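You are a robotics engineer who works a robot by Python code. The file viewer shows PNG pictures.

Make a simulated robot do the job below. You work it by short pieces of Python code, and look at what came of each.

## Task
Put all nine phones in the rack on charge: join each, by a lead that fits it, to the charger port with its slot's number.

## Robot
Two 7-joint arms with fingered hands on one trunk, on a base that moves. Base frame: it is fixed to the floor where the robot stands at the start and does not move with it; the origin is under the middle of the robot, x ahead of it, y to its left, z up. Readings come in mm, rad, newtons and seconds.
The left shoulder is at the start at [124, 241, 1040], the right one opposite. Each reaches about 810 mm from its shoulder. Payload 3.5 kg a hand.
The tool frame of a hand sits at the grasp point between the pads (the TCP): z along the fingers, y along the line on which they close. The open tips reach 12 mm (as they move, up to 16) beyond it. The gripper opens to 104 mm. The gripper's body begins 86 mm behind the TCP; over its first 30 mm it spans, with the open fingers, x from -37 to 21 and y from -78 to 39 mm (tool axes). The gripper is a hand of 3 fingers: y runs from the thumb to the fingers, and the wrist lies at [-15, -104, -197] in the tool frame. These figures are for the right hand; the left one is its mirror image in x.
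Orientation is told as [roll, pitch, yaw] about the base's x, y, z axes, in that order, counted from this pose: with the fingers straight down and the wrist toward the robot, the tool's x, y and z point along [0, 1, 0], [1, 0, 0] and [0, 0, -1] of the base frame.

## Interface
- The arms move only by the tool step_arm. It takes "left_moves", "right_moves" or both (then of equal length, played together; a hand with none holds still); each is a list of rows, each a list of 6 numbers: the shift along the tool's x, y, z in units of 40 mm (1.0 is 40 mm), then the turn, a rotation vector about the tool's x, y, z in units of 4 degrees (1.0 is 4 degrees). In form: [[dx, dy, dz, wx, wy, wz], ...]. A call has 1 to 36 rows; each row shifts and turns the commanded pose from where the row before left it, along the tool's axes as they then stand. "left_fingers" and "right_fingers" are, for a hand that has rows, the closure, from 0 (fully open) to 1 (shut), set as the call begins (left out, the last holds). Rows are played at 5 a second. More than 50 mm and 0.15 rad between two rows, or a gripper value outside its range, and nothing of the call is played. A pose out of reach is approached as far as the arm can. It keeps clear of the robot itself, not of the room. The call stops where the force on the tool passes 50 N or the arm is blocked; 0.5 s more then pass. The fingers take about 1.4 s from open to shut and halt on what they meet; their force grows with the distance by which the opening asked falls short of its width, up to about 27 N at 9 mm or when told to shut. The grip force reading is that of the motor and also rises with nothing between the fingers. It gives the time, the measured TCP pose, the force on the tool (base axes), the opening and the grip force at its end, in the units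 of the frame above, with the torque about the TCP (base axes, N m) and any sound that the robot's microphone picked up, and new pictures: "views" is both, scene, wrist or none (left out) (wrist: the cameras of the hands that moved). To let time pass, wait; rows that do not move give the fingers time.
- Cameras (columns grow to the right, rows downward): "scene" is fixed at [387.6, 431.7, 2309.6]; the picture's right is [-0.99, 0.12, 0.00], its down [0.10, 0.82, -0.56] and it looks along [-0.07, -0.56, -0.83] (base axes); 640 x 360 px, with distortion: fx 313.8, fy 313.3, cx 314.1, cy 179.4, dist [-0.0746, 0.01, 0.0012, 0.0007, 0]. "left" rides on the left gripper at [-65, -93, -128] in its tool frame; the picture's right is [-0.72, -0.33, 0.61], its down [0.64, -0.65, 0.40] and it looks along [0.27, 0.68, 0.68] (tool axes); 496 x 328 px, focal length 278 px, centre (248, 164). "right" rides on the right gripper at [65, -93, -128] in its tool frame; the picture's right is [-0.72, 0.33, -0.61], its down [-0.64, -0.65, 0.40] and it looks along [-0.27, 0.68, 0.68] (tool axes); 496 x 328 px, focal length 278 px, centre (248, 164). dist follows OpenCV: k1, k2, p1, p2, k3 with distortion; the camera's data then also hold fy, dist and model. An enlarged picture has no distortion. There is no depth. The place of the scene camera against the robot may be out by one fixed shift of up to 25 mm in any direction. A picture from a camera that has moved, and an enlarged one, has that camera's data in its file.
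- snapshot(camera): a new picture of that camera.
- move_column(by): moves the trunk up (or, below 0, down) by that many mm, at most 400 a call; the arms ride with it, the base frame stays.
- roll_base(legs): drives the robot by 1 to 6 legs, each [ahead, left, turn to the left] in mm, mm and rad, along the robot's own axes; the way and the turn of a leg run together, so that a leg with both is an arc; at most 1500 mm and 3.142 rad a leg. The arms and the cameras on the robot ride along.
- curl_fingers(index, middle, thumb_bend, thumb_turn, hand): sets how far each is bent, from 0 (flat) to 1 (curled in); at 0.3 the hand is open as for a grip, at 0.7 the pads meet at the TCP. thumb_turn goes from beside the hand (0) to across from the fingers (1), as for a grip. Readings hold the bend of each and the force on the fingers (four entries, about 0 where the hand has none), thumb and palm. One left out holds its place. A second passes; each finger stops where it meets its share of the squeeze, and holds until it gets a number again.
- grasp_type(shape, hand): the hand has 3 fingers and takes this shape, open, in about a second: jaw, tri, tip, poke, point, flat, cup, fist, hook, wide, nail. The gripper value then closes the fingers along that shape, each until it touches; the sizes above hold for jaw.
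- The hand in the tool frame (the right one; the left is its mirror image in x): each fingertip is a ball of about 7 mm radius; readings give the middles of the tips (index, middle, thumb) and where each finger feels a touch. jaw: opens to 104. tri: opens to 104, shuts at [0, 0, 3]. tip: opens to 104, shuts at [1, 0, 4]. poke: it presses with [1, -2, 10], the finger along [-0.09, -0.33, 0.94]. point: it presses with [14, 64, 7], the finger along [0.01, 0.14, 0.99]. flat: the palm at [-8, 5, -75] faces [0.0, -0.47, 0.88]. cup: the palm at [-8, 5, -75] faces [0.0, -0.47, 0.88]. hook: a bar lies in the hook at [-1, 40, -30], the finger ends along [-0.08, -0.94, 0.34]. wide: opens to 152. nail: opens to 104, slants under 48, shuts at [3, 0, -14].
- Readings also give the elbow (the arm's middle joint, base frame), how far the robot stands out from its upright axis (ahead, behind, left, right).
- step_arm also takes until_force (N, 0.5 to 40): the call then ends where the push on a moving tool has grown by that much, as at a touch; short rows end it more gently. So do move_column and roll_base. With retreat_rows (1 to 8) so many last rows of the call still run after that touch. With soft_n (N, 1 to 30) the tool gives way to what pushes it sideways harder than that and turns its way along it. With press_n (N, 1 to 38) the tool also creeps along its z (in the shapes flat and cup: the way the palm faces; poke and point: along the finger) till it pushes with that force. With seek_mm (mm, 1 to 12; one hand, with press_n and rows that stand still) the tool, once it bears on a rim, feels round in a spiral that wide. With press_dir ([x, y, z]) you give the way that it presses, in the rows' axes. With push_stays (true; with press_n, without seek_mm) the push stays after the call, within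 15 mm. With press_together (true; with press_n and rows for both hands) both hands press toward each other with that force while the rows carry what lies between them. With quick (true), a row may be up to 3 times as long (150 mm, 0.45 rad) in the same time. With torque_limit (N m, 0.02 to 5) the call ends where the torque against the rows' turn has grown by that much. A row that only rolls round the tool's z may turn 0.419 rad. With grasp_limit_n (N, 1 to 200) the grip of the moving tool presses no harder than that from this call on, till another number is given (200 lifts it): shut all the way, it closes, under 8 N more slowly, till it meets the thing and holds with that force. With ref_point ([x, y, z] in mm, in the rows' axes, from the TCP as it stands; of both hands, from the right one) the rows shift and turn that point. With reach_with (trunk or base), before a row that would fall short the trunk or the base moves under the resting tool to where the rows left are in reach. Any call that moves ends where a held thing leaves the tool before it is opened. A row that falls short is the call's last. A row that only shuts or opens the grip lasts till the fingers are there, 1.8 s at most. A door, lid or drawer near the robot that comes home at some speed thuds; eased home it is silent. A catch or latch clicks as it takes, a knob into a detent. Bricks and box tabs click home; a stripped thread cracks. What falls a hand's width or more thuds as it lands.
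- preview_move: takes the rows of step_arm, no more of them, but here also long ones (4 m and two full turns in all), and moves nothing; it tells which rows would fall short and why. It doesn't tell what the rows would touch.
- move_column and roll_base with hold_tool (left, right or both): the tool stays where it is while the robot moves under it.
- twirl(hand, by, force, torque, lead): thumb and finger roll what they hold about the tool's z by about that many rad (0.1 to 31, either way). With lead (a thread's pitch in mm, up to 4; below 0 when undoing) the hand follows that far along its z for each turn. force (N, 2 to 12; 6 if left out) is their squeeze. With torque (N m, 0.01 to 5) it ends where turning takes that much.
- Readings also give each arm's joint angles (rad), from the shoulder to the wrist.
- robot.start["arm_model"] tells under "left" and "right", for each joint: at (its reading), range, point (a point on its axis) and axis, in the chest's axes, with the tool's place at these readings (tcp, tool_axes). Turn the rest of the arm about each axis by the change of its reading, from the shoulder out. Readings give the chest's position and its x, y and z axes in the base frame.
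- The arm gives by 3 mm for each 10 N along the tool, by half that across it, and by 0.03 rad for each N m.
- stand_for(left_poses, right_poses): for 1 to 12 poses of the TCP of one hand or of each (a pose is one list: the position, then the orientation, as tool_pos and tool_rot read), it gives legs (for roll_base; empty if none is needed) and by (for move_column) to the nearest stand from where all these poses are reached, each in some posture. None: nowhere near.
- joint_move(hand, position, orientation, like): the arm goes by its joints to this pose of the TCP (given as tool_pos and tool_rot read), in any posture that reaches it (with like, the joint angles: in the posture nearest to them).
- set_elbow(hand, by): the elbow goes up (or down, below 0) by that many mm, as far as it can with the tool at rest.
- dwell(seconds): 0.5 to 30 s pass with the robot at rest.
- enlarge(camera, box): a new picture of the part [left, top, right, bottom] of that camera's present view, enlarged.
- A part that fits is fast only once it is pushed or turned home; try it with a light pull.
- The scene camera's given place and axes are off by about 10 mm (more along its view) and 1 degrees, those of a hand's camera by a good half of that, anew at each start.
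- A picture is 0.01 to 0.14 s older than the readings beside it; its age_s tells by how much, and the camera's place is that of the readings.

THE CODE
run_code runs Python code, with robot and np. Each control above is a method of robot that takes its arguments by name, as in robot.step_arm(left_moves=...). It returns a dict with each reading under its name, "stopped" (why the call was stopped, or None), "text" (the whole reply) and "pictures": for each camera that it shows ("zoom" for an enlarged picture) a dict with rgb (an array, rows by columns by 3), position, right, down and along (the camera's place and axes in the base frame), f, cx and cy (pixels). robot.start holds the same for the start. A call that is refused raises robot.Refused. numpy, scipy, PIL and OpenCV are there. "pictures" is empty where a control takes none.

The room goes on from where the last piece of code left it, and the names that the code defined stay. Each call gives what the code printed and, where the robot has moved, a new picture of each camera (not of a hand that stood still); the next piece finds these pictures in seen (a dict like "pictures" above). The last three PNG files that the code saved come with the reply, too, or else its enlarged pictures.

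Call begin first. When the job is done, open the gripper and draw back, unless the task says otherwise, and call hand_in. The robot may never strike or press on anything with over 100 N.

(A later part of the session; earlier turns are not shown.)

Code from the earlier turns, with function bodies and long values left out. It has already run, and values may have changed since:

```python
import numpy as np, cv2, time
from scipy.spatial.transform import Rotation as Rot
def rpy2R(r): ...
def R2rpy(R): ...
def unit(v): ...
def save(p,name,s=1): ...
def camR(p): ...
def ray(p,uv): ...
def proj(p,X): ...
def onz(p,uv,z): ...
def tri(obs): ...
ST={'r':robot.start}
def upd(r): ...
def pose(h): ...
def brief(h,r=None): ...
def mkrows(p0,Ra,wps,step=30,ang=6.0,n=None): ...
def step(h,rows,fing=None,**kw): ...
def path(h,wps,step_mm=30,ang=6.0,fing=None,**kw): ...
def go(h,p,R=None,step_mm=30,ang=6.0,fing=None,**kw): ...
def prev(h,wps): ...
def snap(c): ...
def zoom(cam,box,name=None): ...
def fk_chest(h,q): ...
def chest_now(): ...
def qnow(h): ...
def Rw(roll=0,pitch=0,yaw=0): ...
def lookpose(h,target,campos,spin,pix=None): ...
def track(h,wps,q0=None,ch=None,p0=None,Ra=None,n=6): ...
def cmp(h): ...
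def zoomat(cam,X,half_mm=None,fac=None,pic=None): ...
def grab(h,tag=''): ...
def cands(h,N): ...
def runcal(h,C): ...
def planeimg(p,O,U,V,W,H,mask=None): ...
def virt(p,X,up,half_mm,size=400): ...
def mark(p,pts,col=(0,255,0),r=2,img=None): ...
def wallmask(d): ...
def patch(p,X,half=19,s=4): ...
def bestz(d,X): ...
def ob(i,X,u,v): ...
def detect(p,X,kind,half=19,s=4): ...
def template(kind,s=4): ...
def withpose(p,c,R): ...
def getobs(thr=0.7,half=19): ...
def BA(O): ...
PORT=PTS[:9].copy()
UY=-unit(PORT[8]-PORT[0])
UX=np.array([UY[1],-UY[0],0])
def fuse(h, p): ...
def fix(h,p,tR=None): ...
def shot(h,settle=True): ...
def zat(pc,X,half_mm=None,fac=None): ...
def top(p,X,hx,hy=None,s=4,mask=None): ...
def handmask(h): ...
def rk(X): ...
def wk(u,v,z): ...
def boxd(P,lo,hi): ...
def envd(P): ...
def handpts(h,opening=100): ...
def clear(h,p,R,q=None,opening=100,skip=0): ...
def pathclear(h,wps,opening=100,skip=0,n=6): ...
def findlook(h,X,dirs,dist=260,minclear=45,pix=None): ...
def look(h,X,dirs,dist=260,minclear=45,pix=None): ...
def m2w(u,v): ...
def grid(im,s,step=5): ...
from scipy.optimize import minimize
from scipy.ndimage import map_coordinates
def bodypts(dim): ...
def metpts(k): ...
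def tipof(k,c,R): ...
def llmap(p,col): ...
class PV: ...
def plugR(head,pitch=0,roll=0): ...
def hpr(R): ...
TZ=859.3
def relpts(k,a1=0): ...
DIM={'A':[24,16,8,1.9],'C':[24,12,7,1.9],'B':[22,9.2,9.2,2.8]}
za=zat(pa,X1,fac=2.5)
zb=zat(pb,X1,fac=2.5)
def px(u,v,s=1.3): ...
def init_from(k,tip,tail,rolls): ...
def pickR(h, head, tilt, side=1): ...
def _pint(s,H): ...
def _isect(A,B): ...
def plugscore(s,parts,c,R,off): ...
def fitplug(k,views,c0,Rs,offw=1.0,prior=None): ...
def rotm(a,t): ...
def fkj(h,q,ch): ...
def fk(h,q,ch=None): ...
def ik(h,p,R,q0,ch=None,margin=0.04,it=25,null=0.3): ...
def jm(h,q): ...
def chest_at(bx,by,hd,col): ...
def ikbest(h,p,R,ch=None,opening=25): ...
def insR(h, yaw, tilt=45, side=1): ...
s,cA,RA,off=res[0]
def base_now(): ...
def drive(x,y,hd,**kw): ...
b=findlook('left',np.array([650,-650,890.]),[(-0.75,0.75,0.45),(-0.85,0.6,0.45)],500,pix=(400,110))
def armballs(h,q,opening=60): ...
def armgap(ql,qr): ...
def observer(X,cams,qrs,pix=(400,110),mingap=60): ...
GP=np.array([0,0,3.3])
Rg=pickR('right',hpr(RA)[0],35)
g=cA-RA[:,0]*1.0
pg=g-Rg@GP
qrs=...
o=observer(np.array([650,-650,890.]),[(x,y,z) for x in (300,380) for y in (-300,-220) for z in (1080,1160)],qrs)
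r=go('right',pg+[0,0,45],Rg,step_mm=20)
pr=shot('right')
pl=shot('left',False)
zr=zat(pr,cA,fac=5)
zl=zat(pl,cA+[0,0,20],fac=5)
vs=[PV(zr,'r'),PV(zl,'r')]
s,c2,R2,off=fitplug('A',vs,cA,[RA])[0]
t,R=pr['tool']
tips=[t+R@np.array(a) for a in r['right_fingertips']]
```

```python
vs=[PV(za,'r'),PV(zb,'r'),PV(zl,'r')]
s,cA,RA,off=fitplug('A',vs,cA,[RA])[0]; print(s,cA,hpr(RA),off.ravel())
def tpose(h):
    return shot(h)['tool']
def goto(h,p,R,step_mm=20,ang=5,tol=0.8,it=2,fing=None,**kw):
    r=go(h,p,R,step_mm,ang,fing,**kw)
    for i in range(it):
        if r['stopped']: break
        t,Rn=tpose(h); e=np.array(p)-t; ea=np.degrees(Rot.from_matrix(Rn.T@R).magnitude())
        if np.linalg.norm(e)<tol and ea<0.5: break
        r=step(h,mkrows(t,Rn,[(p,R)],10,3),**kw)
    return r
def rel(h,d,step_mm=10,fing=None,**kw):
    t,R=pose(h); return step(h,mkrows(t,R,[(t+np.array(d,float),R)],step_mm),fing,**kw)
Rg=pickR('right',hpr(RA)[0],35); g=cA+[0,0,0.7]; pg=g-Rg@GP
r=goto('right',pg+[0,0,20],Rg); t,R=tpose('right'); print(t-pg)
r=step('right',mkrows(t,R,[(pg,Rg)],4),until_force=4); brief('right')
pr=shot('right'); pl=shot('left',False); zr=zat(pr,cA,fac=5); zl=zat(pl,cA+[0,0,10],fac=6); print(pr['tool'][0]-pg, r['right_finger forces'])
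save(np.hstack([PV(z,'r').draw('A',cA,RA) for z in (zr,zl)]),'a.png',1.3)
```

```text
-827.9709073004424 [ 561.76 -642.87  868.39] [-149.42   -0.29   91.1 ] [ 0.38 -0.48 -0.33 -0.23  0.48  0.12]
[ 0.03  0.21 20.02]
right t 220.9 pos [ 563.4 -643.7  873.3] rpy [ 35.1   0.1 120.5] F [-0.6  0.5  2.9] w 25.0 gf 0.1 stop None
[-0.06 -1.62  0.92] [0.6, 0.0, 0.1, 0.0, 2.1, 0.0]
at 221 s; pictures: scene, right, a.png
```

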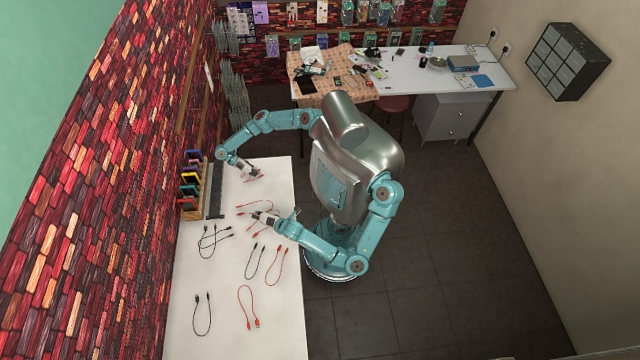

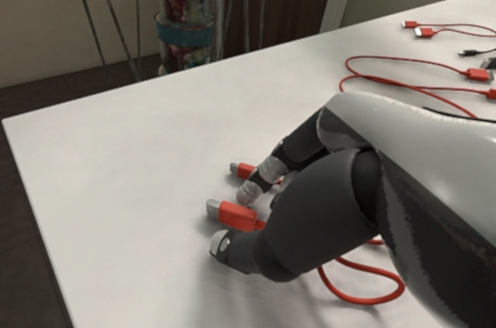

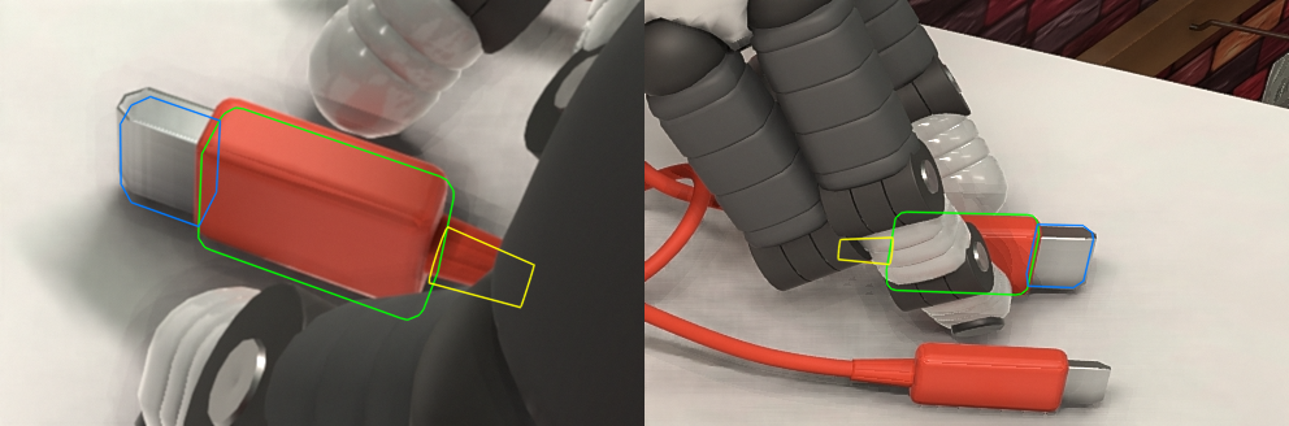

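```python
r=rel('right',[0,1,1.0])
r=step('right',[[0]*6]*3,1.0,grasp_limit_n=20); brief('right'); print(r['right_fingertips'],r['right_finger forces'])
z0=zat(shot('right'),cA,fac=5)
r=rel('right',[0,0,30],5); brief('right'); print(r['right_fingertips'],r['right_finger forces'])
def inhand(h='right',X=None,fac=5):
    pr=shot(h); t,R=pr['tool']; X=t+R@[5,0,8]; zr=zat(pr,X,fac=fac); o='left' if h=='right' else 'right'; pl=shot(o,False); zl=zat(pl,X,fac=6); zl['tool']=zr['tool']; return zr,zl
zr,zl=inhand()
save(np.hstack([z0['rgb'],zr['rgb'],zl['rgb']]),'a.png')
```

```text
right t 223.8 pos [ 564.2 -641.7  872.2] rpy [ 35.1   0.  120.5] F [-0.5 -0.4  0. ] w 3.8 gf 9.0 stop None
[[1.4, 7.3, 4.8], [-8.1, -3.3, -53.3], [0.0, -9.7, 3.4]] [7.8, 0.1, 0.1, 0.0, 8.1, 0.1]
right t 226.0 pos [ 564.7 -641.1  904.1] rpy [ 35.1   0.  120.5] F [-0.6 -0.2 -0.1] w 4.5 gf 9.1 stop None
[[1.4, 7.3, 4.8], [-8.6, -2.5, -57.3], [0.0, -9.7, 3.4]] [8.1, 0.1, 0.0, 0.0, 8.1, 0.0]
at 227 s; pictures: scene, right, a.png
```

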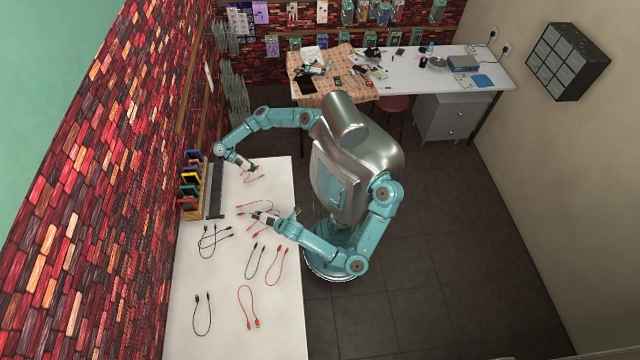

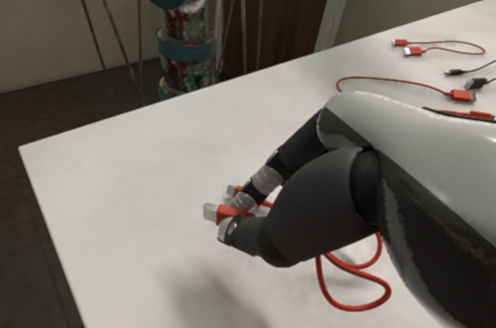

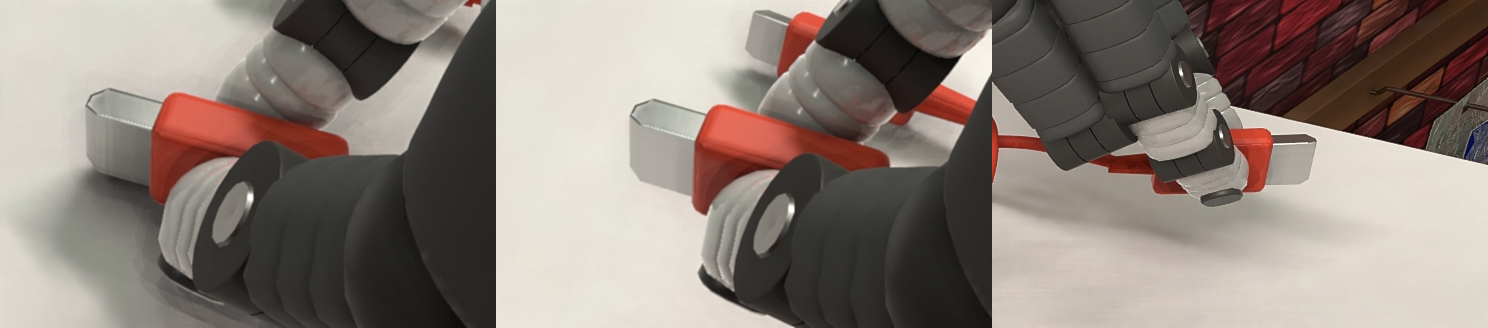

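```python
r=step('right',[[0]*6]*5,1.0,grasp_limit_n=200); brief('right'); print(r['right_fingertips'],r['right_finger forces'])
z0=zat(shot('right'),pose('right')[0],fac=5)
r=rel('right',[20,40,90],8); brief('right'); print(r['right_fingertips'],r['right_finger forces'])
zr,zl=inhand(); pl=shot('left',False); zl2=zat(pl,pose('right')[0]+[20,0,-60],fac=2.2)
save(np.hstack([z0['rgb'],zr['rgb'],zl2['rgb']]),'a.png')
```

```text
right t 227.8 pos [ 564.5 -641.1  903.8] rpy [ 35.1   0.  120.5] F [-0.5  0.5  0.4] w 2.4 gf 12.0 stop None
[[1.4, 7.3, 4.8], [-9.8, -1.4, -58.9], [0.0, -9.7, 3.4]] [10.6, 0.0, 0.1, 0.0, 10.6, 0.0]
right t 231.3 pos [ 582.2 -601.1  992.8] rpy [ 35.1   0.  120.5] F [ 0.4  0.4 -0.8] w 4.5 gf 12.0 stop None
[[2.1, 6.8, 4.2], [-9.8, -1.4, -58.9], [0.0, -9.7, 3.4]] [11.3, 0.0, 0.0, 0.1, 11.4, 0.0]
at 233 s; pictures: scene, right, a.png
```

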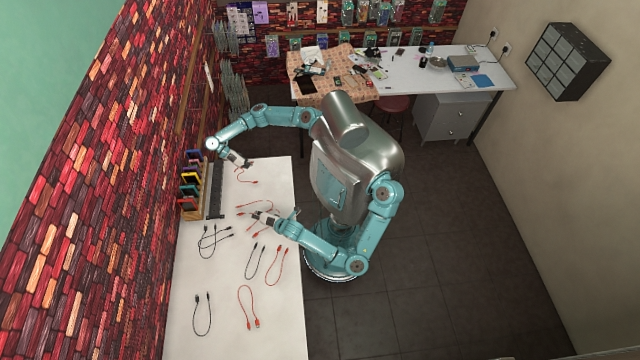

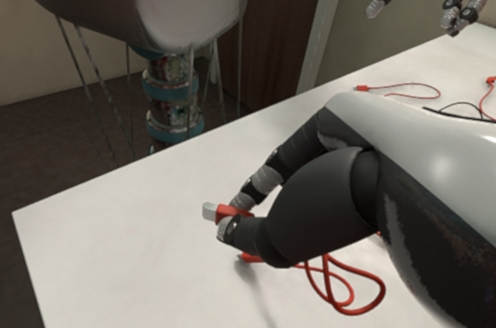

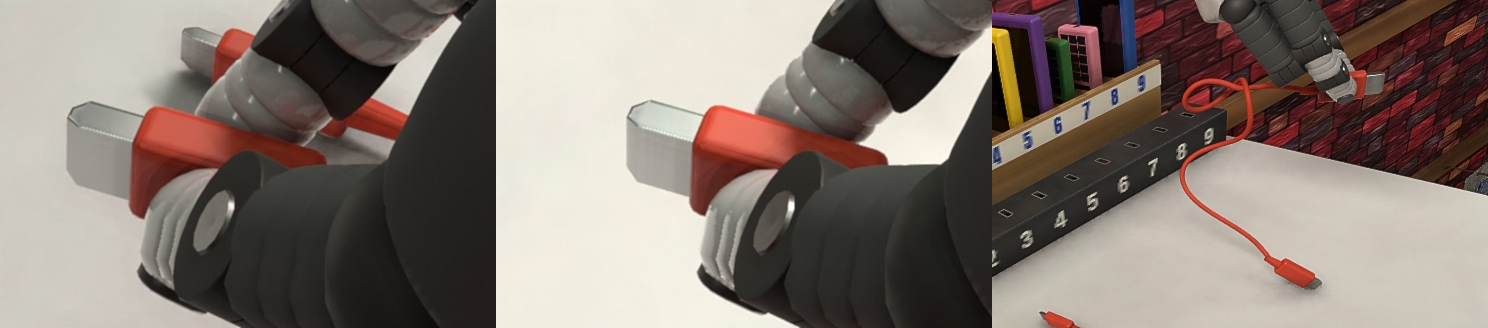

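```python
lib12=r'''
def fingercaps(h,tips=None):
    tips=np.array(tips if tips is not None else ST['r'][h+'_fingertips']); s=1 if h=='right' else -1
    i,m,t=tips
    ch=[[(i,8.3),(i+[0,13,-12],9),(i+[0,22,-33],10),(np.array([0,33,-80.]),11)],
        [(t,9.3),(t+[0,-12,-17],10),(t+[0,-22,-46],14),(np.array([0,-48,-85.]),24)],
        [(m,8),(np.array([-12*s,8,-32.]),9),(np.array([-15*s,31,-29.]),10),(np.array([-15*s,33,-80.]),11)]]
    return [(a[0],a[1],b[0],b[1]) for c in ch for a,b in zip(c[:-1],c[1:])]
def occmask(p,tool,caps,grow=1.0):
    t,R=tool; m=np.zeros(p['rgb'].shape[:2],np.uint8)
    for a,ra,b,rb in caps:
        for s in np.linspace(0,1,8):
            X=t+R@(a+(b-a)*s); r=ra+(rb-ra)*s+grow; v=unit(X-p['position']); e1=unit(np.cross(v,[0.3,0.5,0.8])); e2=np.cross(v,e1)
            an=np.linspace(0,6.283,24)[:,None]; uv=proj(p,X+r*(np.cos(an)*e1+np.sin(an)*e2))
            if np.abs(uv).max()<2e4: cv2.fillConvexPoly(m,uv.astype(np.int32),255)
    return m
def addgrad(v):
    im=np.asarray(v.p['rgb']).astype(np.float32); v.G={}
    for sg in (2.5,1.0):
        g=cv2.GaussianBlur(np.log(im+20),(0,0),sg); v.G[sg]=(cv2.Sobel(g,cv2.CV_32F,1,0)/8*sg,cv2.Sobel(g,cv2.CV_32F,0,1)/8*sg)
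def edgescore(v,P,c,R,off,sg,bodyH=None):
    d=((c-v.o)@v.R)[2]; uv=v.pj(P@R.T+c)+np.array(off)*v.f/d
    idx=cv2.convexHull(uv.astype(np.float32),returnPoints=False)[:,0]; H=uv[idx]; H2=np.roll(H,-1,0); a0=P[:,0].min()
    keep=~((P[idx,0]<a0+0.1)&(P[np.roll(idx,-1),0]<a0+0.1)); H,H2=H[keep],H2[keep]
    L=np.linalg.norm(H2-H,axis=1)+1e-9; N=np.c_[(H2-H)[:,1],-(H2-H)[:,0]]/L[:,None]; a=(np.arange(10)+0.5)/10
    Q=(H[:,None]+(H2-H)[:,None]*a[None,:,None]).reshape(1,-1,2).astype(np.float32)-0.5; N=np.repeat(N,10,0); w=np.repeat(L,10)/10*d/v.f
    gx=np.stack([map_coordinates(v.G[sg][0][...,k],[Q[0,:,1],Q[0,:,0]],order=1) for k in range(3)],1); gy=np.stack([map_coordinates(v.G[sg][1][...,k],[Q[0,:,1],Q[0,:,0]],order=1) for k in range(3)],1)
    g=np.sqrt(((gx*N[:,:1]+gy*N[:,1:])**2).mean(1))
    return (w*g/(g+0.04)).sum()
def fitplug(k,views,c0,Rs,offw=1.0,prior=None,ew=0.8):
    nv=len(views); res=[]; parts=[bodypts(DIM[k]),relpts(k),metpts(k)]
    for v in views:
        if not hasattr(v,'G'): addgrad(v)
    def unp(x,Ri): return c0+Ri@x[:3],Ri@cv2.Rodrigues(x[3:6]/8)[0],x[6:].reshape(nv,2)
    def f(x,Ri,sg):
        c,R,off=unp(x,Ri)
        s=-sum(plugscore(v,parts,c,R,o) for v,o in zip(views,off))+(np.reshape(offw,(-1,1))*off**2).sum()*4+(prior(c,R) if prior else 0)
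        if sg and ew: s-=ew*sum(edgescore(v,parts[2],c,R,o,sg) for v,o in zip(views,off))
        return s
    for Ri in Rs:
        x=np.zeros(6+2*nv)
        for eps,sg in ((0.4,0),(0.12,2.5),(0.04,1.0)):
            idx=range(6) if eps>0.2 else range(len(x))
            def g(x,Ri,sg):
                G=np.zeros(len(x))
                for i in idx:
                    e=np.zeros(len(x)); e[i]=eps; G[i]=(f(x+e,Ri,sg)-f(x-e,Ri,sg))/(2*eps)
                return G
            x=minimize(f,x,args=(Ri,sg),jac=g,method='L-BFGS-B',bounds=[(-15,15)]*len(x),options=dict(maxiter=25)).x
        res.append((f(x,Ri,sg),)+unp(x,Ri))
    res.sort(key=lambda r:r[0]); return res
def handview(z,col,h='right',grow=0.5):
    return PV(z,col,occmask(z,z['tool'],fingercaps(h),grow),z['tool'])
def crop(v,im,c,half=26,size=300):
    uv=v.pj(c); r=half*v.f/((c-v.o)@v.R)[2]; s=size/2/r
    return cv2.warpAffine(im,np.array([[s,0,size/2-s*uv[0]],[0,s,size/2-s*uv[1]]]),(size,size),flags=cv2.INTER_CUBIC)
def showfit(k,vs,c,R,off,name='a.png',size=330):
    out=[]
    for v,o in zip(vs,off):
        im=crop(v,np.asarray(v.p['rgb']).astype(np.uint8),c+R[:,0]*3,26,size); uv0=v.pj(c+R[:,0]*3); s=size/2/(26*v.f/((c+R[:,0]*3-v.o)@v.R)[2])
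        for P,col in ((bodypts(DIM[k]),(0,255,0)),(metpts(k),(0,120,255)),(relpts(k),(255,255,0))):
            H,_=v.hull(P@R.T+c,o); H=(H-0.5-uv0)*s+size/2
            for a,b in zip(H,np.roll(H,-1,0)): cv2.line(im,tuple(np.round(a*16).astype(int).tolist()),tuple(np.round(b*16).astype(int).tolist()),col,1,cv2.LINE_AA,4)
        out.append(im)
    im=np.hstack(out)
    if name: save(im,name)
    return im
'''
open('lib12.py','w').write(lib12); exec(lib12)
HV=[handview(zr,'r'),handview(zl,'r')]
ch0=Rg.T@(cA-pg); Rh0=Rg.T@RA
Rins=insR('right',90,55)
print(pathclear('right',[(np.array([640,-600,1020.]),Rins),(np.array([640,-600,930.]),Rins)],22))
r=go('right',[640,-600,1020],Rins,15,5); brief('right')
r=go('right',[640,-600,935],Rins,15,5); brief('right')
zr2,zl2=inhand(); HV+=[handview(zr2,'r'),handview(zl2,'r')]
s,ch,Rh,off=fitplug('A',[HV[0],HV[1],HV[3]],ch0,[Rh0],offw=[3,0.3,0.3])[0]; print(s,ch,Rh,off.ravel())
showfit('A',[HV[0],HV[1],HV[3],HV[2]],ch,Rh,list(off)+[off[0]])
```

```text
(np.float64(0.029201399222841384), np.float64(60.24254386713312), array([ 0.47,  1.71, -1.22,  2.04,  1.99,  0.08, -1.54]))
right t 238.6 pos [ 642.  -600.6 1019.7] rpy [-34.8  -0.2  90.1] F [-0.5  0.1 -1. ] w 5.2 gf 11.9 stop None
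right t 240.2 pos [ 638.5 -600.2  936.2] rpy [-34.9  -0.1  90.2] F [ 0.  -0.4 -0.4] w 5.2 gf 12.5 stop None
-363.7351103240481 [-0.09 -0.36  4.5 ] [[ 0.83  0.55  0.1 ]
 [-0.11 -0.03  0.99]
 [ 0.55 -0.83  0.04]] [ 0.12 -0.02  0.45  0.44  0.44 -0.54]
at 241 s; pictures: scene, right, a.png
```

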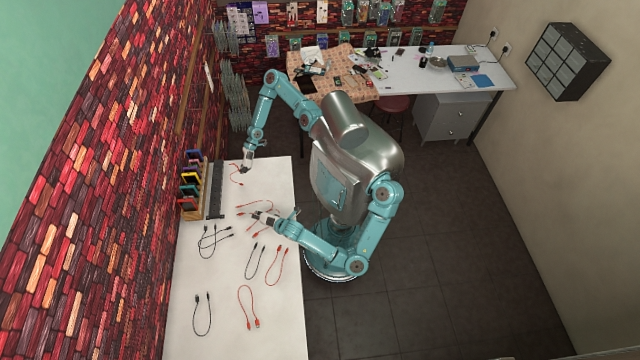

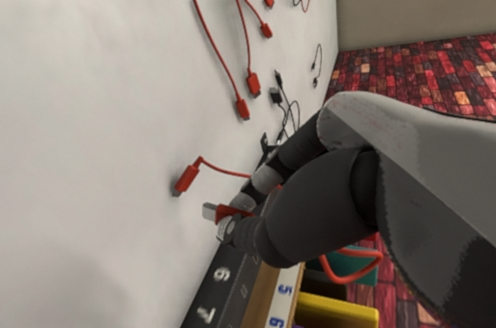

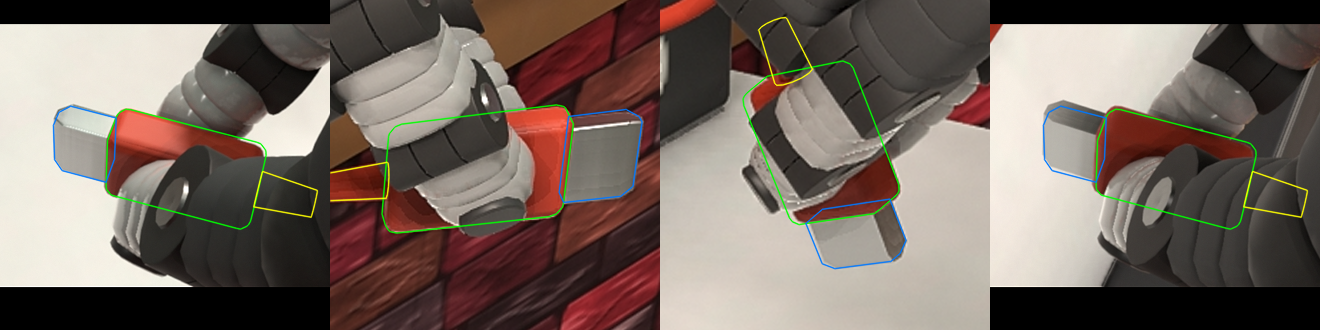

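```python
def instool(k,ch,Rh,X,h_above,Rnear,yaw=None):
    best=None
    for sg in (1,-1):
        w=sg*UX if yaw is None else sg*np.array([np.cos(np.radians(yaw)),np.sin(np.radians(yaw)),0]); a=np.array([0,0,-1.]); Rw_=np.array([a,w,np.cross(a,w)]).T; R=Rw_@Rh.T
        d=Rot.from_matrix(R.T@Rnear).magnitude()
        if best is None or d<best[0]: best=(d,R)
    R=best[1]; return np.array(X)+[0,0,h_above]-R@tipof(k,ch,Rh),R
p,R=instool('A',ch,Rh,PORT[8],12,Rins); print(p,np.degrees(R2rpy(R)))
wps=[(np.array([660,-610,965.]),R),(p+[-20,0,25],R),(p,R)]
print(pathclear('right',wps,10))
r=path('right',wps[:2],15); r=goto('right',p,R,8); brief('right')
def hover_views(X,k,ch,Rh,col,h='right',name='a.png',fit=True):
    pr=shot(h); t,R=pr['tool']; tip=t+R@tipof(k,ch,Rh); M=(tip+X)/2+[0,0,4]
    zr=zat(pr,M,fac=4.5); pl=shot('left',False); zl=zat(pl,M,fac=6); zl['tool']=zr['tool']
    ims=[]
    for z in (zr,zl):
        v=PV(z,col); im=v.draw(k,t+R@ch,R@Rh); ims.append(mark(z,[X],(0,255,255),2,im))
    save(np.hstack(ims),name,1.3); print('tip-socket (u,v,z)',rk(tip)-rk(X),'axis',R@Rh[:,0]); return zr,zl
zr,zl=hover_views(PORT[8],'A',ch,Rh,'r')
```

```text
[ 771.2  -701.87  932.71] [-56.2   -6.15  87.16]
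(np.float64(0.004123588969528211), np.float64(24.47022596229965), array([ 0.49,  1.55, -1.29,  1.43,  0.98,  0.57, -0.62]))
right t 248.0 pos [ 769.6 -701.   932.8] rpy [-56.2  -6.   87.4] F [-0.4 -0.4 -0.4] w 4.5 gf 12.1 stop None
tip-socket (u,v,z) [-1.43  0.14 11.92] axis [ 0. -0. -1.]
at 249 s; pictures: scene, right, a.png
```

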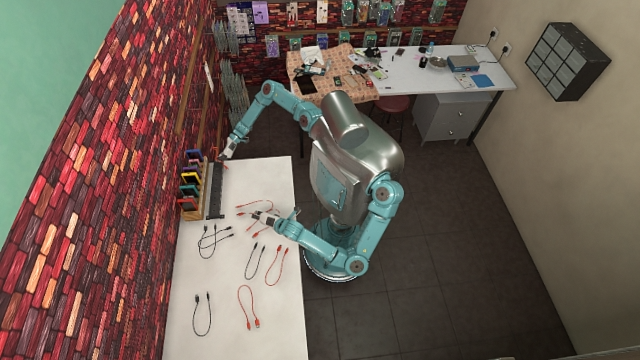

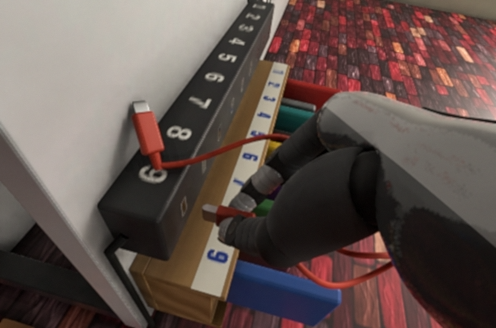

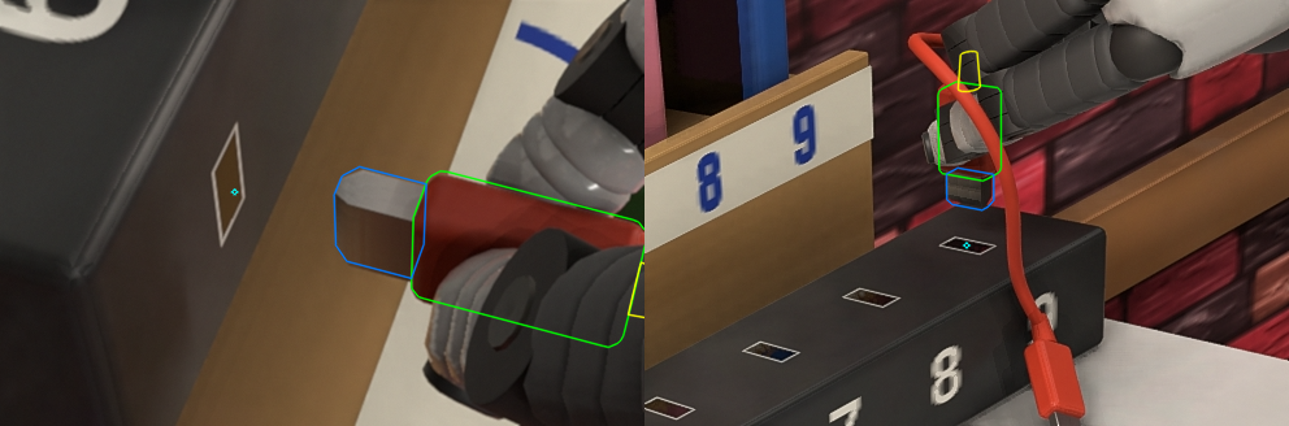

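```python
lib13=r'''
def fitoff(k,v,c,R,rng_=2.0):
    parts=[bodypts(DIM[k]),relpts(k),metpts(k)]; addgrad(v)
    f=lambda o,sg: -plugscore(v,parts,c,R,o)-1.5*edgescore(v,parts[2],c,R,o,sg)+0.3*(np.array(o)**2).sum()
    G=[(a,b) for a in np.arange(-rng_,rng_+.01,0.4) for b in np.arange(-rng_,rng_+.01,0.4)]
    o=min(G,key=lambda o:f(o,2.5))
    return minimize(f,o,args=(1.0,),method='Nelder-Mead',options=dict(xatol=0.02,fatol=0.05,initial_simplex=np.array([o,np.add(o,[.2,0]),np.add(o,[0,.2])]))).x
def align(X,k,ch,Rh,col,h='right',show=True,useleft=True):
    pr=shot(h); t,R=pr['tool']; tipT=tipof(k,ch,Rh); tip=t+R@tipT; M=(tip+X)/2+[0,0,4]
    zs=[zat(pr,M,fac=4.5)]
    if useleft:
        zl=zat(shot('left' if h=='right' else 'right',False),M,fac=6); zl['tool']=pr['tool']; zs.append(zl)
    A=np.eye(3)*0.03; b=A@(X-tip); ims=[]; info=[]
    for i,z in enumerate(zs):
        v=handview(z,col,h); o=fitoff(k,v,ch,Rh,1.2 if i==0 else 2.4)
        Y,sc=detect(z,X,k,half=14)
        im=v.draw(k,ch,Rh,o); info.append((np.round(o,2).tolist(),round(float(sc),2)))
        if Y is not None and sc>0.5:
            im=mark(z,[Y],(0,255,255),2,im); d=unit(Y-z['position']); Mx=np.eye(3)-np.outer(d,d)
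            tp=tip+z['right']*o[0]+z['down']*o[1]; A+=Mx; b+=Mx@(Y-tp)
        ims.append(im)
    e=np.linalg.solve(A,b)
    if show: save(np.hstack(ims),'a.png')
    print('to socket: seen',np.round([e@UX,e@UY,e[2]],2),'readings',np.round(rk(X)-rk(tip),2),info)
    return e,zs
def toolrows(h,d,n,pad=0):
    R=pose(h)[1]; return [[float(x) for x in R.T@np.array(d,float)/40/n]+[0,0,0]]*n+[[0.0]*6]*pad
'''
open('lib13.py','w').write(lib13); exec(lib13)
e,_=align(PORT[8],'A',ch,Rh,'r')
r=step('right',toolrows('right',e+[0,0,3.0],4))
e,_=align(PORT[8],'A',ch,Rh,'r')
```

```text
to socket: seen [  0.64   0.37 -13.19] readings [  1.38  -0.2  -11.98] [([0.1, 0.34], 0.95), ([-0.05, -1.72], 0.95)]
to socket: seen [ 0.3  -1.09 -3.43] readings [ 0.67 -1.26 -2.72] [([0.47, 0.02], 0.86), ([-0.01, -0.81], 0.9)]
at 251 s; pictures: scene, right, a.png
```

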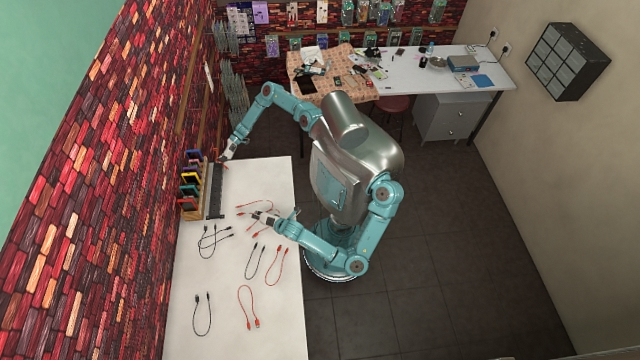

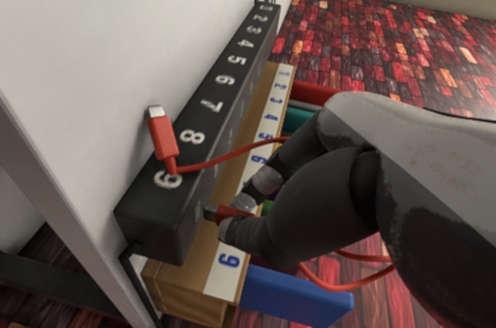

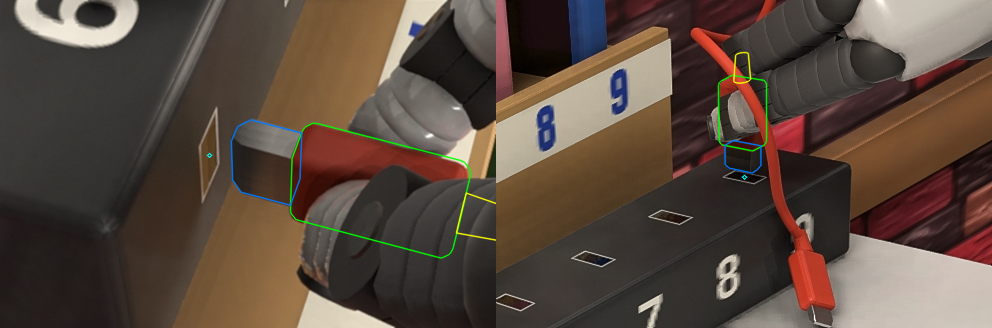

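```python
r=step('right',toolrows('right',e+[0,0,1.8],2))
e,_=align(PORT[8],'A',ch,Rh,'r')
def push(h,X,k,ch,Rh,steps,fmax=10):
    for dz in steps:
        r=step(h,toolrows(h,[0,0,-dz],max(1,int(np.ceil(dz/0.7))),3)); t,R=pose(h)
        F=np.array(r[h+'_wrist_force']); print('tip',rk(t+R@tipof(k,ch,Rh))-rk(X),'F',F,'ff',r[h+'_finger forces'],r['stopped'],[l for l in r['text'].split('\n') if 'sound' in l or 'click' in l or 'heard' in l])
        if F[2]>fmax or r['stopped']: break
    return r
if np.abs(e[:2]).max()<0.7:
    r=push('right',PORT[8],'A',ch,Rh,[2,1.5,1.5,1.5],4)
    zr,zl=hover_views(PORT[8],'A',ch,Rh,'r',name='b.png')
```

```text
to socket: seen [ 0.34  0.66 -1.98] readings [ 0.05  1.03 -0.52] [([0.41, -0.01], 0.77), ([0.24, -1.07], 0.83)]
tip [-0.39 -0.78 -0.71] F [0.  0.5 0. ] ff [11.4, 0.1, 0.0, 0.0, 11.5, 0.1] None []
tip [-0.02  0.73 -2.51] F [-0.2  1.9  1.4] ff [11.4, 0.0, 0.1, 0.0, 10.7, 0.1] None []
tip [-1.03  1.11 -3.71] F [-0.6  0.3  2.3] ff [25.7, 0.0, 0.0, 0.0, 24.8, 0.0] None []
tip [-0.96  1.16 -4.2 ] F [-2.1  1.3  3. ] ff [26.3, 0.0, 0.0, 0.1, 25.0, 0.0] None []
tip-socket (u,v,z) [-0.78  0.57 -4.15] axis [ 0. -0. -1.]
at 258 s; pictures: scene, right, a.png, b.png
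```

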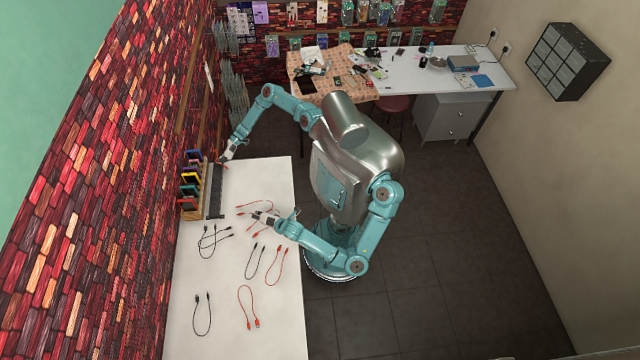

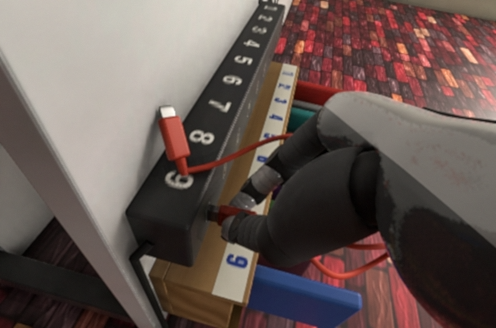

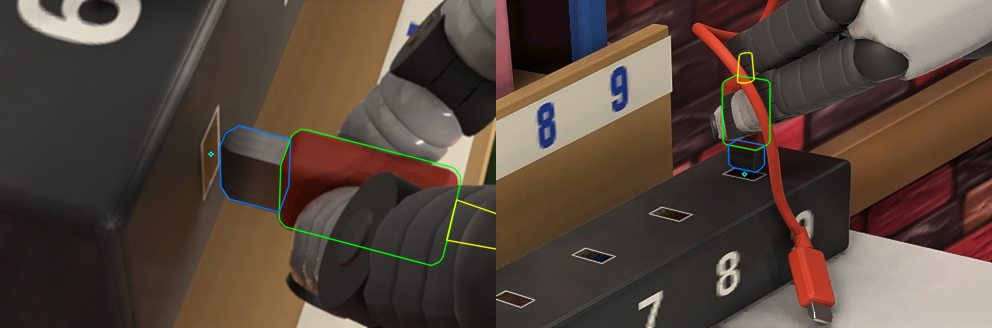

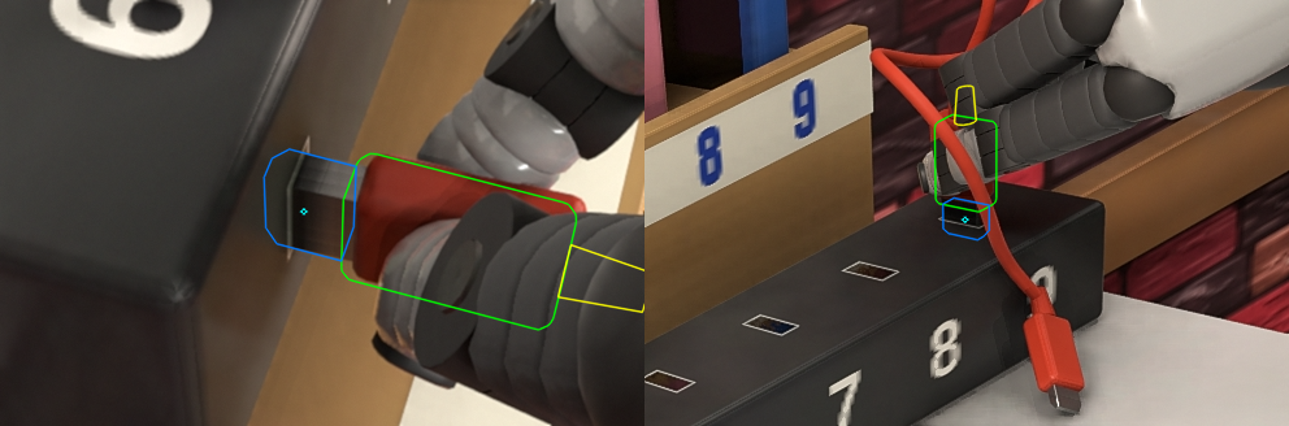

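```python
r=push('right',PORT[8],'A',ch,Rh,[1.5]*6,11)
zr,zl=hover_views(PORT[8],'A',ch,Rh,'r',name='b.png')
```

```text
tip [ 0.2  0.5 -2.2] F [-2.1  1.6  4.9] ff [26.4, 0.0, 0.1, 0.1, 25.3, 0.0] None []
tip [-0.16 -0.11 -5.29] F [-1.2  2.5  5.9] ff [26.7, 0.1, 0.0, 0.0, 25.2, 0.1] None []
tip [-0.14  0.17 -5.89] F [-1.2  1.7  8.2] ff [26.1, 0.0, 0.0, 0.0, 25.0, 0.0] None []
tip [ 1.63  0.   -6.78] F [-3.8  0.6 10.7] ff [26.5, 0.1, 0.0, 0.1, 25.5, 0.1] None []
tip [ 1.23 -0.01 -7.18] F [-1.6  0.8 10.1] ff [26.9, 0.1, 0.0, 0.0, 25.8, 0.1] None []
tip [  0.47  -0.55 -10.39] F [-1.9  1.6  9.1] ff [27.4, 0.0, 0.0, 0.0, 25.8, 0.0] None ['heard: snap']
tip-socket (u,v,z) [  0.53  -0.59 -10.13] axis [ 0.01 -0.   -1.  ]
at 266 s; pictures: scene, right, b.png
```

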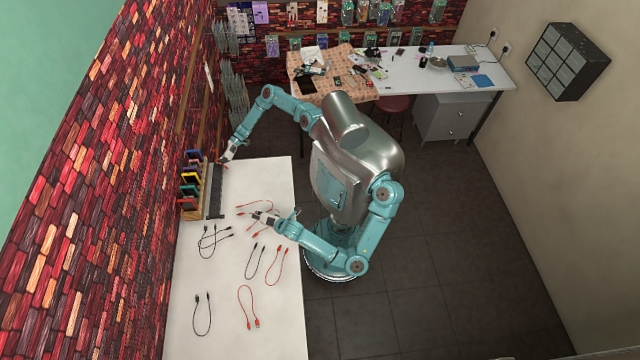

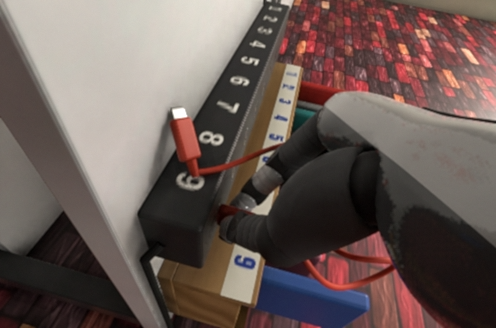

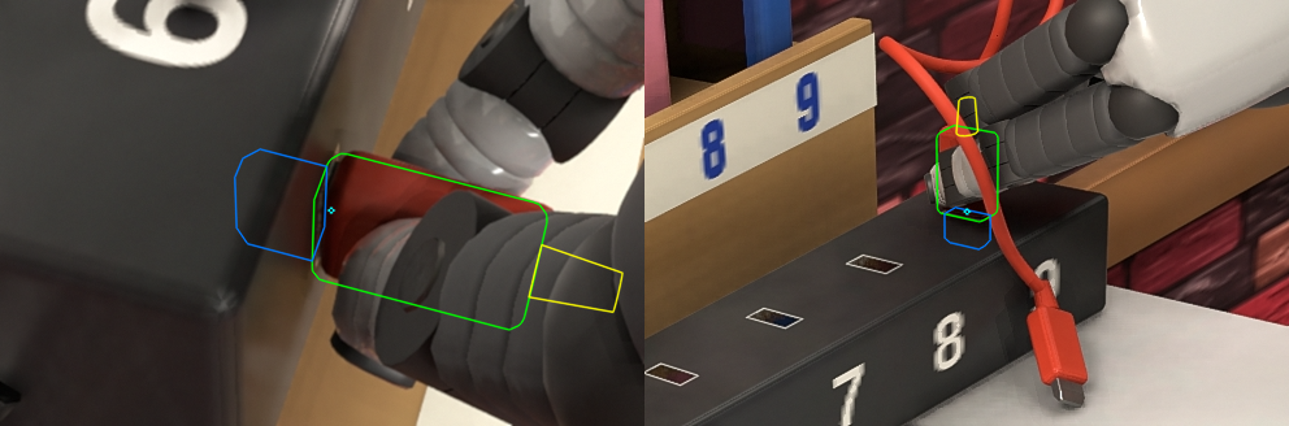

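```python
r=push('right',PORT[8],'A',ch,Rh,[1.0],20)
def unload(h,target=0.5):
    for i in range(6):
        F=np.array(ST['r'][h+'_wrist_force'])
        if F[2]<target+0.6: break
        r=step(h,toolrows(h,[0,0,min(3,max(0.7,(F[2]-target)*0.35))],2,3)); print('unload',r[h+'_wrist_force'])
unload('right',-1.5)
r=step('right',[[0.0]*6]*4,0.82); brief('right')
t,R=pose('right'); r=rel('right',-R[:,2]*45+[0,0,5],6); brief('right')
r=rel('right',[-50,-10,40],15)
pr=shot('right'); pl=shot('left',False)
zr=zat(pr,PORT[8]+[-10,10,30],fac=1.8); zl=zat(pl,PORT[8]+[-10,10,30],fac=3)
save(np.hstack([zr['rgb'],zl['rgb']]),'a.png',1.3)
```

```text
tip [  0.8    0.18 -11.48] F [-1.9  2.   8.5] ff [27.7, 0.1, 0.1, 0.1, 25.6, 0.1] None []
unload [-2.6, 2.2, 4.4]
unload [-2.8, 1.7, 0.9]
unload [-0.7, 3.4, 0.0]
unload [-1.0, 2.4, -1.3]
right t 273.7 pos [ 771.8 -704.3  912.1] rpy [-56.3  -5.8  87.3] F [ 0.6  1.2 -0.4] w 20.8 gf 0.0 stop None
right t 275.6 pos [ 734.5 -703.7  939.6] rpy [-56.3  -6.   87.3] F [ 0.  -0.3 -0.1] w 20.8 gf 0.0 stop None
at 278 s; pictures: scene, right, a.png
```

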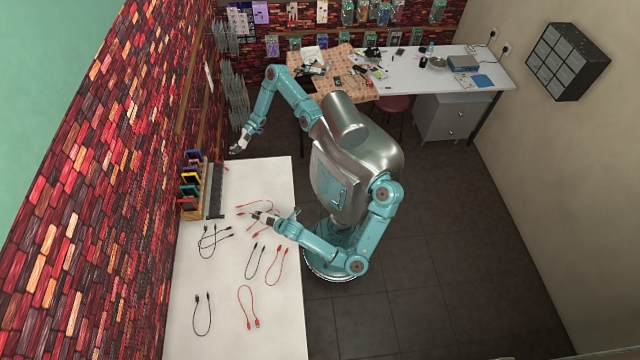

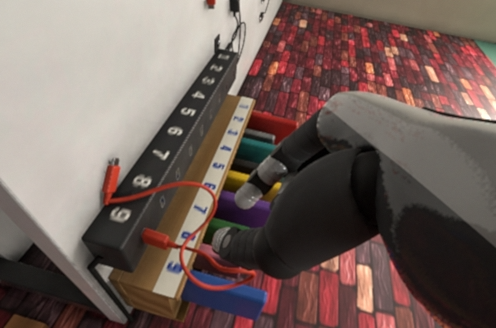

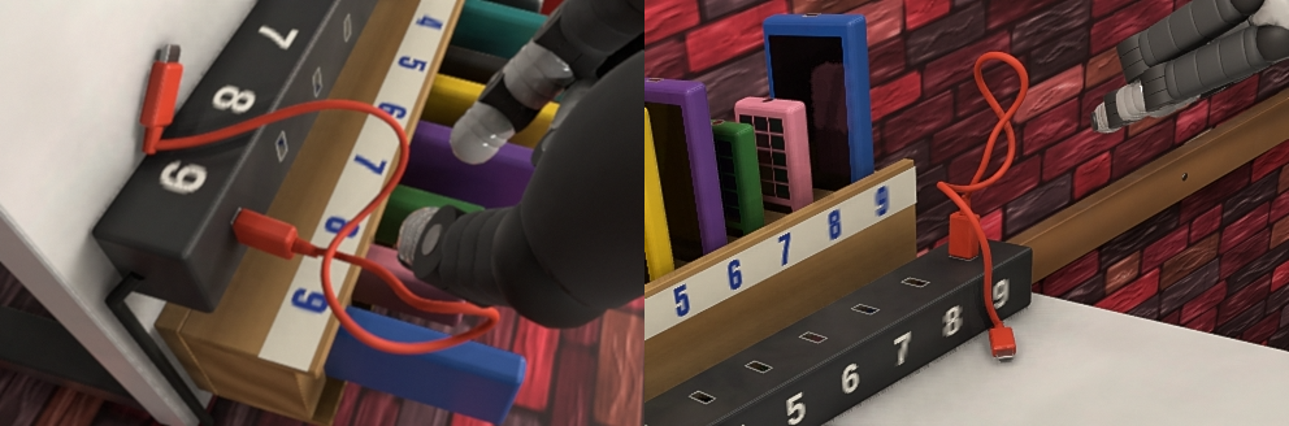

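```python
tp,e=tri([(zr,px(171,47)),(zl,px(1006-645,357))]); tl,e2=tri([(zr,px(149,150)),(zl,px(998-645,321))]); print(tp,tl,e,e2)
c0,Rs=init_from('C',tp,tl,(0,40,-40))
z1=zat(pr,c0,fac=6); z2=zat(pl,c0,fac=6); vs=[PV(z1,'r'),PV(z2,'r')]
res=fitplug('C',vs,c0,Rs)
for s,c,R,off in res: print(s,c,hpr(R),off.ravel())
s,cP,RP,off=res[0]; showfit('C',vs,cP,RP,off); print(rk(cP))
def handpts(h,opening=100):
    s=1 if h=='right' else -1; o=opening/2+6
    if opening>50:
        P=[(0,o,3,8),(0,-o,3,9),(0,o+6,-15,9),(0,-o-6,-15,10),(0,o+4,-35,10),(0,-o-6,-45,14),(-s*14,o+4,-35,10)]
    else:
        k=o-10
        P=[(0,o,4,8),(0,-o,3,9),(0,o+12,-9,9),(0,-o-11,-14,10),(0,31+0.6*k,-29,10),(0,-32-0.6*k,-45,14),(-s*15,31,-29,10),(-s*12,8,-32,9),(0,26+0.8*k,-19,9),(0,-27-0.8*k,-30,11),(0,33,-50,10),(-s*15,33,-50,10),(0,-40,-65,20)]
    P+=[(0,30,-70,13),(-s*15,30,-70,13),(0,-45,-80,22),(-s*8,10,-100,30),(-s*8,-40,-110,32),(-s*10,-60,-150,40),(-s*15,-104,-197,48),(s*68,-98,-138,28),(s*45,-115,-165,22)]
    return np.array(P,float)
for tilt in (0,20,35,45):
    Rg=pickR('right',hpr(RP)[0],tilt); pg=np.r_[cP[:2],TZ+11]-Rg@GP; H=handpts('right',24); d=envd(H[:,:3]@Rg.T+pg)-H[:,3]; print(tilt,np.round(d),ikbest('right',pg,Rg))
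```

```text
[ 719.96 -667.27  863.63] [ 746.8  -695.59  865.05] [1.1 1.1] [1.95 1.95]
-493.5050833339635 [ 732.02 -680.06  863.62] [132.21   1.6    1.6 ] [-0.28 -0.41 -0.26 -0.45]
-493.4269940073867 [ 732.04 -680.01  863.53] [132.22   1.57   1.61] [-0.23 -0.38 -0.21 -0.55]
-462.2413975176544 [ 732.17 -680.36  863.53] [133.08   0.94  57.41] [-0.3  -0.27 -0.34 -0.39]
[ -43.43 -282.71  863.62]
0 [ -3.   2. -12.  18.  -5.  36.  -5.   0. -14.  32.  16.  16.  43.  33.  33.  54.  47.  64.  98.  90. 124. 157.] (np.float64(1.0966609758448156), array([-0.06,  1.04,  0.09,  1.36,  1.42, -0.85, -0.62]))
20 [ -2.   2. -15.  17.  -7.  24. -12.  -7. -15.  24.  13.   8.  29.  29.  24.  38.  35.  48.  60.  24. 136. 118.] (np.float64(0.8281058336323439), array([ 0.32,  1.01, -0.13,  0.86,  1.79, -1.15, -0.9 ]))
35 [ -2.   2. -17.  15. -11.  15. -19. -14. -18.  19.   7.  -2.  17.  20.  11.  27.  15.  37.  45.  -8. 101.  76.] None
45 [ -2.   2. -18.  13. -14.   9. -25. -19. -20.  15.   1. -10.  10.  12.   1.  21.   4.  32.  49.   3.  77.  55.] None
at 278 s; pictures: a.png
```

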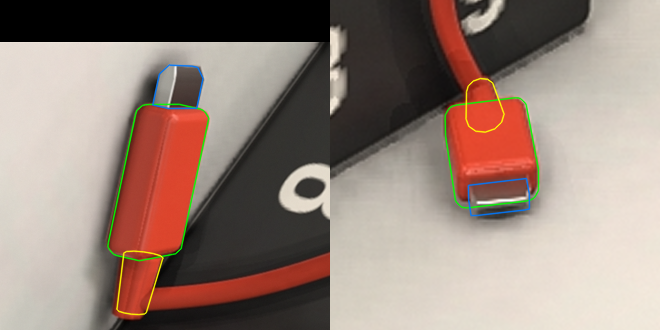

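```python
from scipy.ndimage import distance_transform_edt, label
def cablept(z1,uv,z2,col,dr=(80,700),verbose=True):
    D1=distance_transform_edt(llmap(z1,col)>0); u,v=int(uv[0]),int(uv[1]); w=8
    g=np.mgrid[max(v-w,0):v+w+1,max(u-w,0):u+w+1]; sc=cv2.GaussianBlur(D1,(0,0),1)[np.clip(g[0],0,D1.shape[0]-1),np.clip(g[1],0,D1.shape[1]-1)]-0.08*np.hypot(g[0]-v,g[1]-u); i=np.unravel_index(sc.argmax(),sc.shape)
    uv=(g[1][i]+0.5,g[0][i]+0.5); o,d=ray(z1,uv); s=np.arange(*dr,0.25); P=o+d*s[:,None]; q=proj(z2,P)-0.5
    L=map_coordinates(llmap(z2,col),[q[:,1],q[:,0]],order=1,cval=-1)>0; lab,n=label(L); out=[]
    for j in range(1,n+1):
        X=P[lab==j].mean(0)
        if X[2]>TZ-3 and envd(X[None])[0]>-3: out.append((X,(lab==j).sum()*0.25))
    if verbose: print(np.round(uv),[(np.round(X,1).tolist(),l) for X,l in out])
    return out
for uv in [(180,141),(210,131),(240,120),(270,109),(310,102),(350,107)]: cablept(zr,px(*uv),zl,'r')
```

```text
[138. 110.] [([634.4, -748.0, 935.7], np.float64(0.5)), ([635.3, -747.5, 935.2], np.float64(0.25)), ([670.0, -729.3, 915.4], np.float64(35.5)), ([711.8, -707.5, 891.7], np.float64(27.0)), ([745.6, -689.8, 872.4], np.float64(4.5))]
[160. 106.] [([633.9, -745.8, 940.0], np.float64(0.75)), ([660.0, -731.5, 926.2], np.float64(12.75)), ([668.0, -727.1, 922.0], np.float64(3.0)), ([710.3, -704.0, 899.6], np.float64(27.75)), ([724.4, -696.3, 892.2], np.float64(3.25)), ([744.8, -685.1, 881.4], np.float64(4.0))]
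[186.  98.] [([633.3, -742.5, 944.6], np.float64(1.5)), ([662.7, -725.3, 930.3], np.float64(11.5)), ([741.3, -679.3, 892.1], np.float64(4.0))]
[206.  92.] [([640.8, -734.7, 944.6], np.float64(6.0)), ([647.7, -730.4, 941.5], np.float64(7.25)), ([655.2, -725.8, 938.1], np.float64(9.25)), ([661.9, -721.7, 935.1], np.float64(6.5)), ([737.8, -674.9, 900.9], np.float64(4.5))]
[238.  82.] [([636.4, -732.4, 952.9], np.float64(14.75)), ([645.1, -726.7, 949.6], np.float64(6.0)), ([648.5, -724.4, 948.2], np.float64(2.25)), ([732.8, -668.4, 915.5], np.float64(4.5))]
[270.  82.] [([632.1, -732.8, 961.4], np.float64(4.25)), ([735.0, -661.8, 928.6], np.float64(26.75))]
at 278 s; pictures: none, as the robot has not moved
```

```python
Xc=np.array([736,-672.6,906.]); Rc=insR('right',112,60); pc_=Xc-Rc@GP
print(clear('right',pc_,Rc,None,21),pathclear('right',[(pc_-Rc[:,2]*45,Rc),(pc_,Rc)],21))
r=goto('right',pc_-Rc[:,2]*40,Rc,12); r=goto('right',pc_,Rc,6,it=1); brief('right')
zr,zl=inhand(fac=3.5); t,R=zr['tool']
save(np.hstack([mark(z,[t+R@GP]) for z in (zr,zl)]),'a.png')
```

```text
3.1713448738069765 (np.float64(22.571808002421317), np.float64(3.1713448738069765), array([-1.11,  1.94,  0.11,  1.17,  0.37,  0.87,  0.13]))
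right t 284.6 pos [ 735.  -672.4  907.6] rpy [-30.   -0.2 112.4] F [ 0.8 -0.1 -0.1] w 20.8 gf 0.1 stop None
at 285 s; pictures: scene, right, a.png
```

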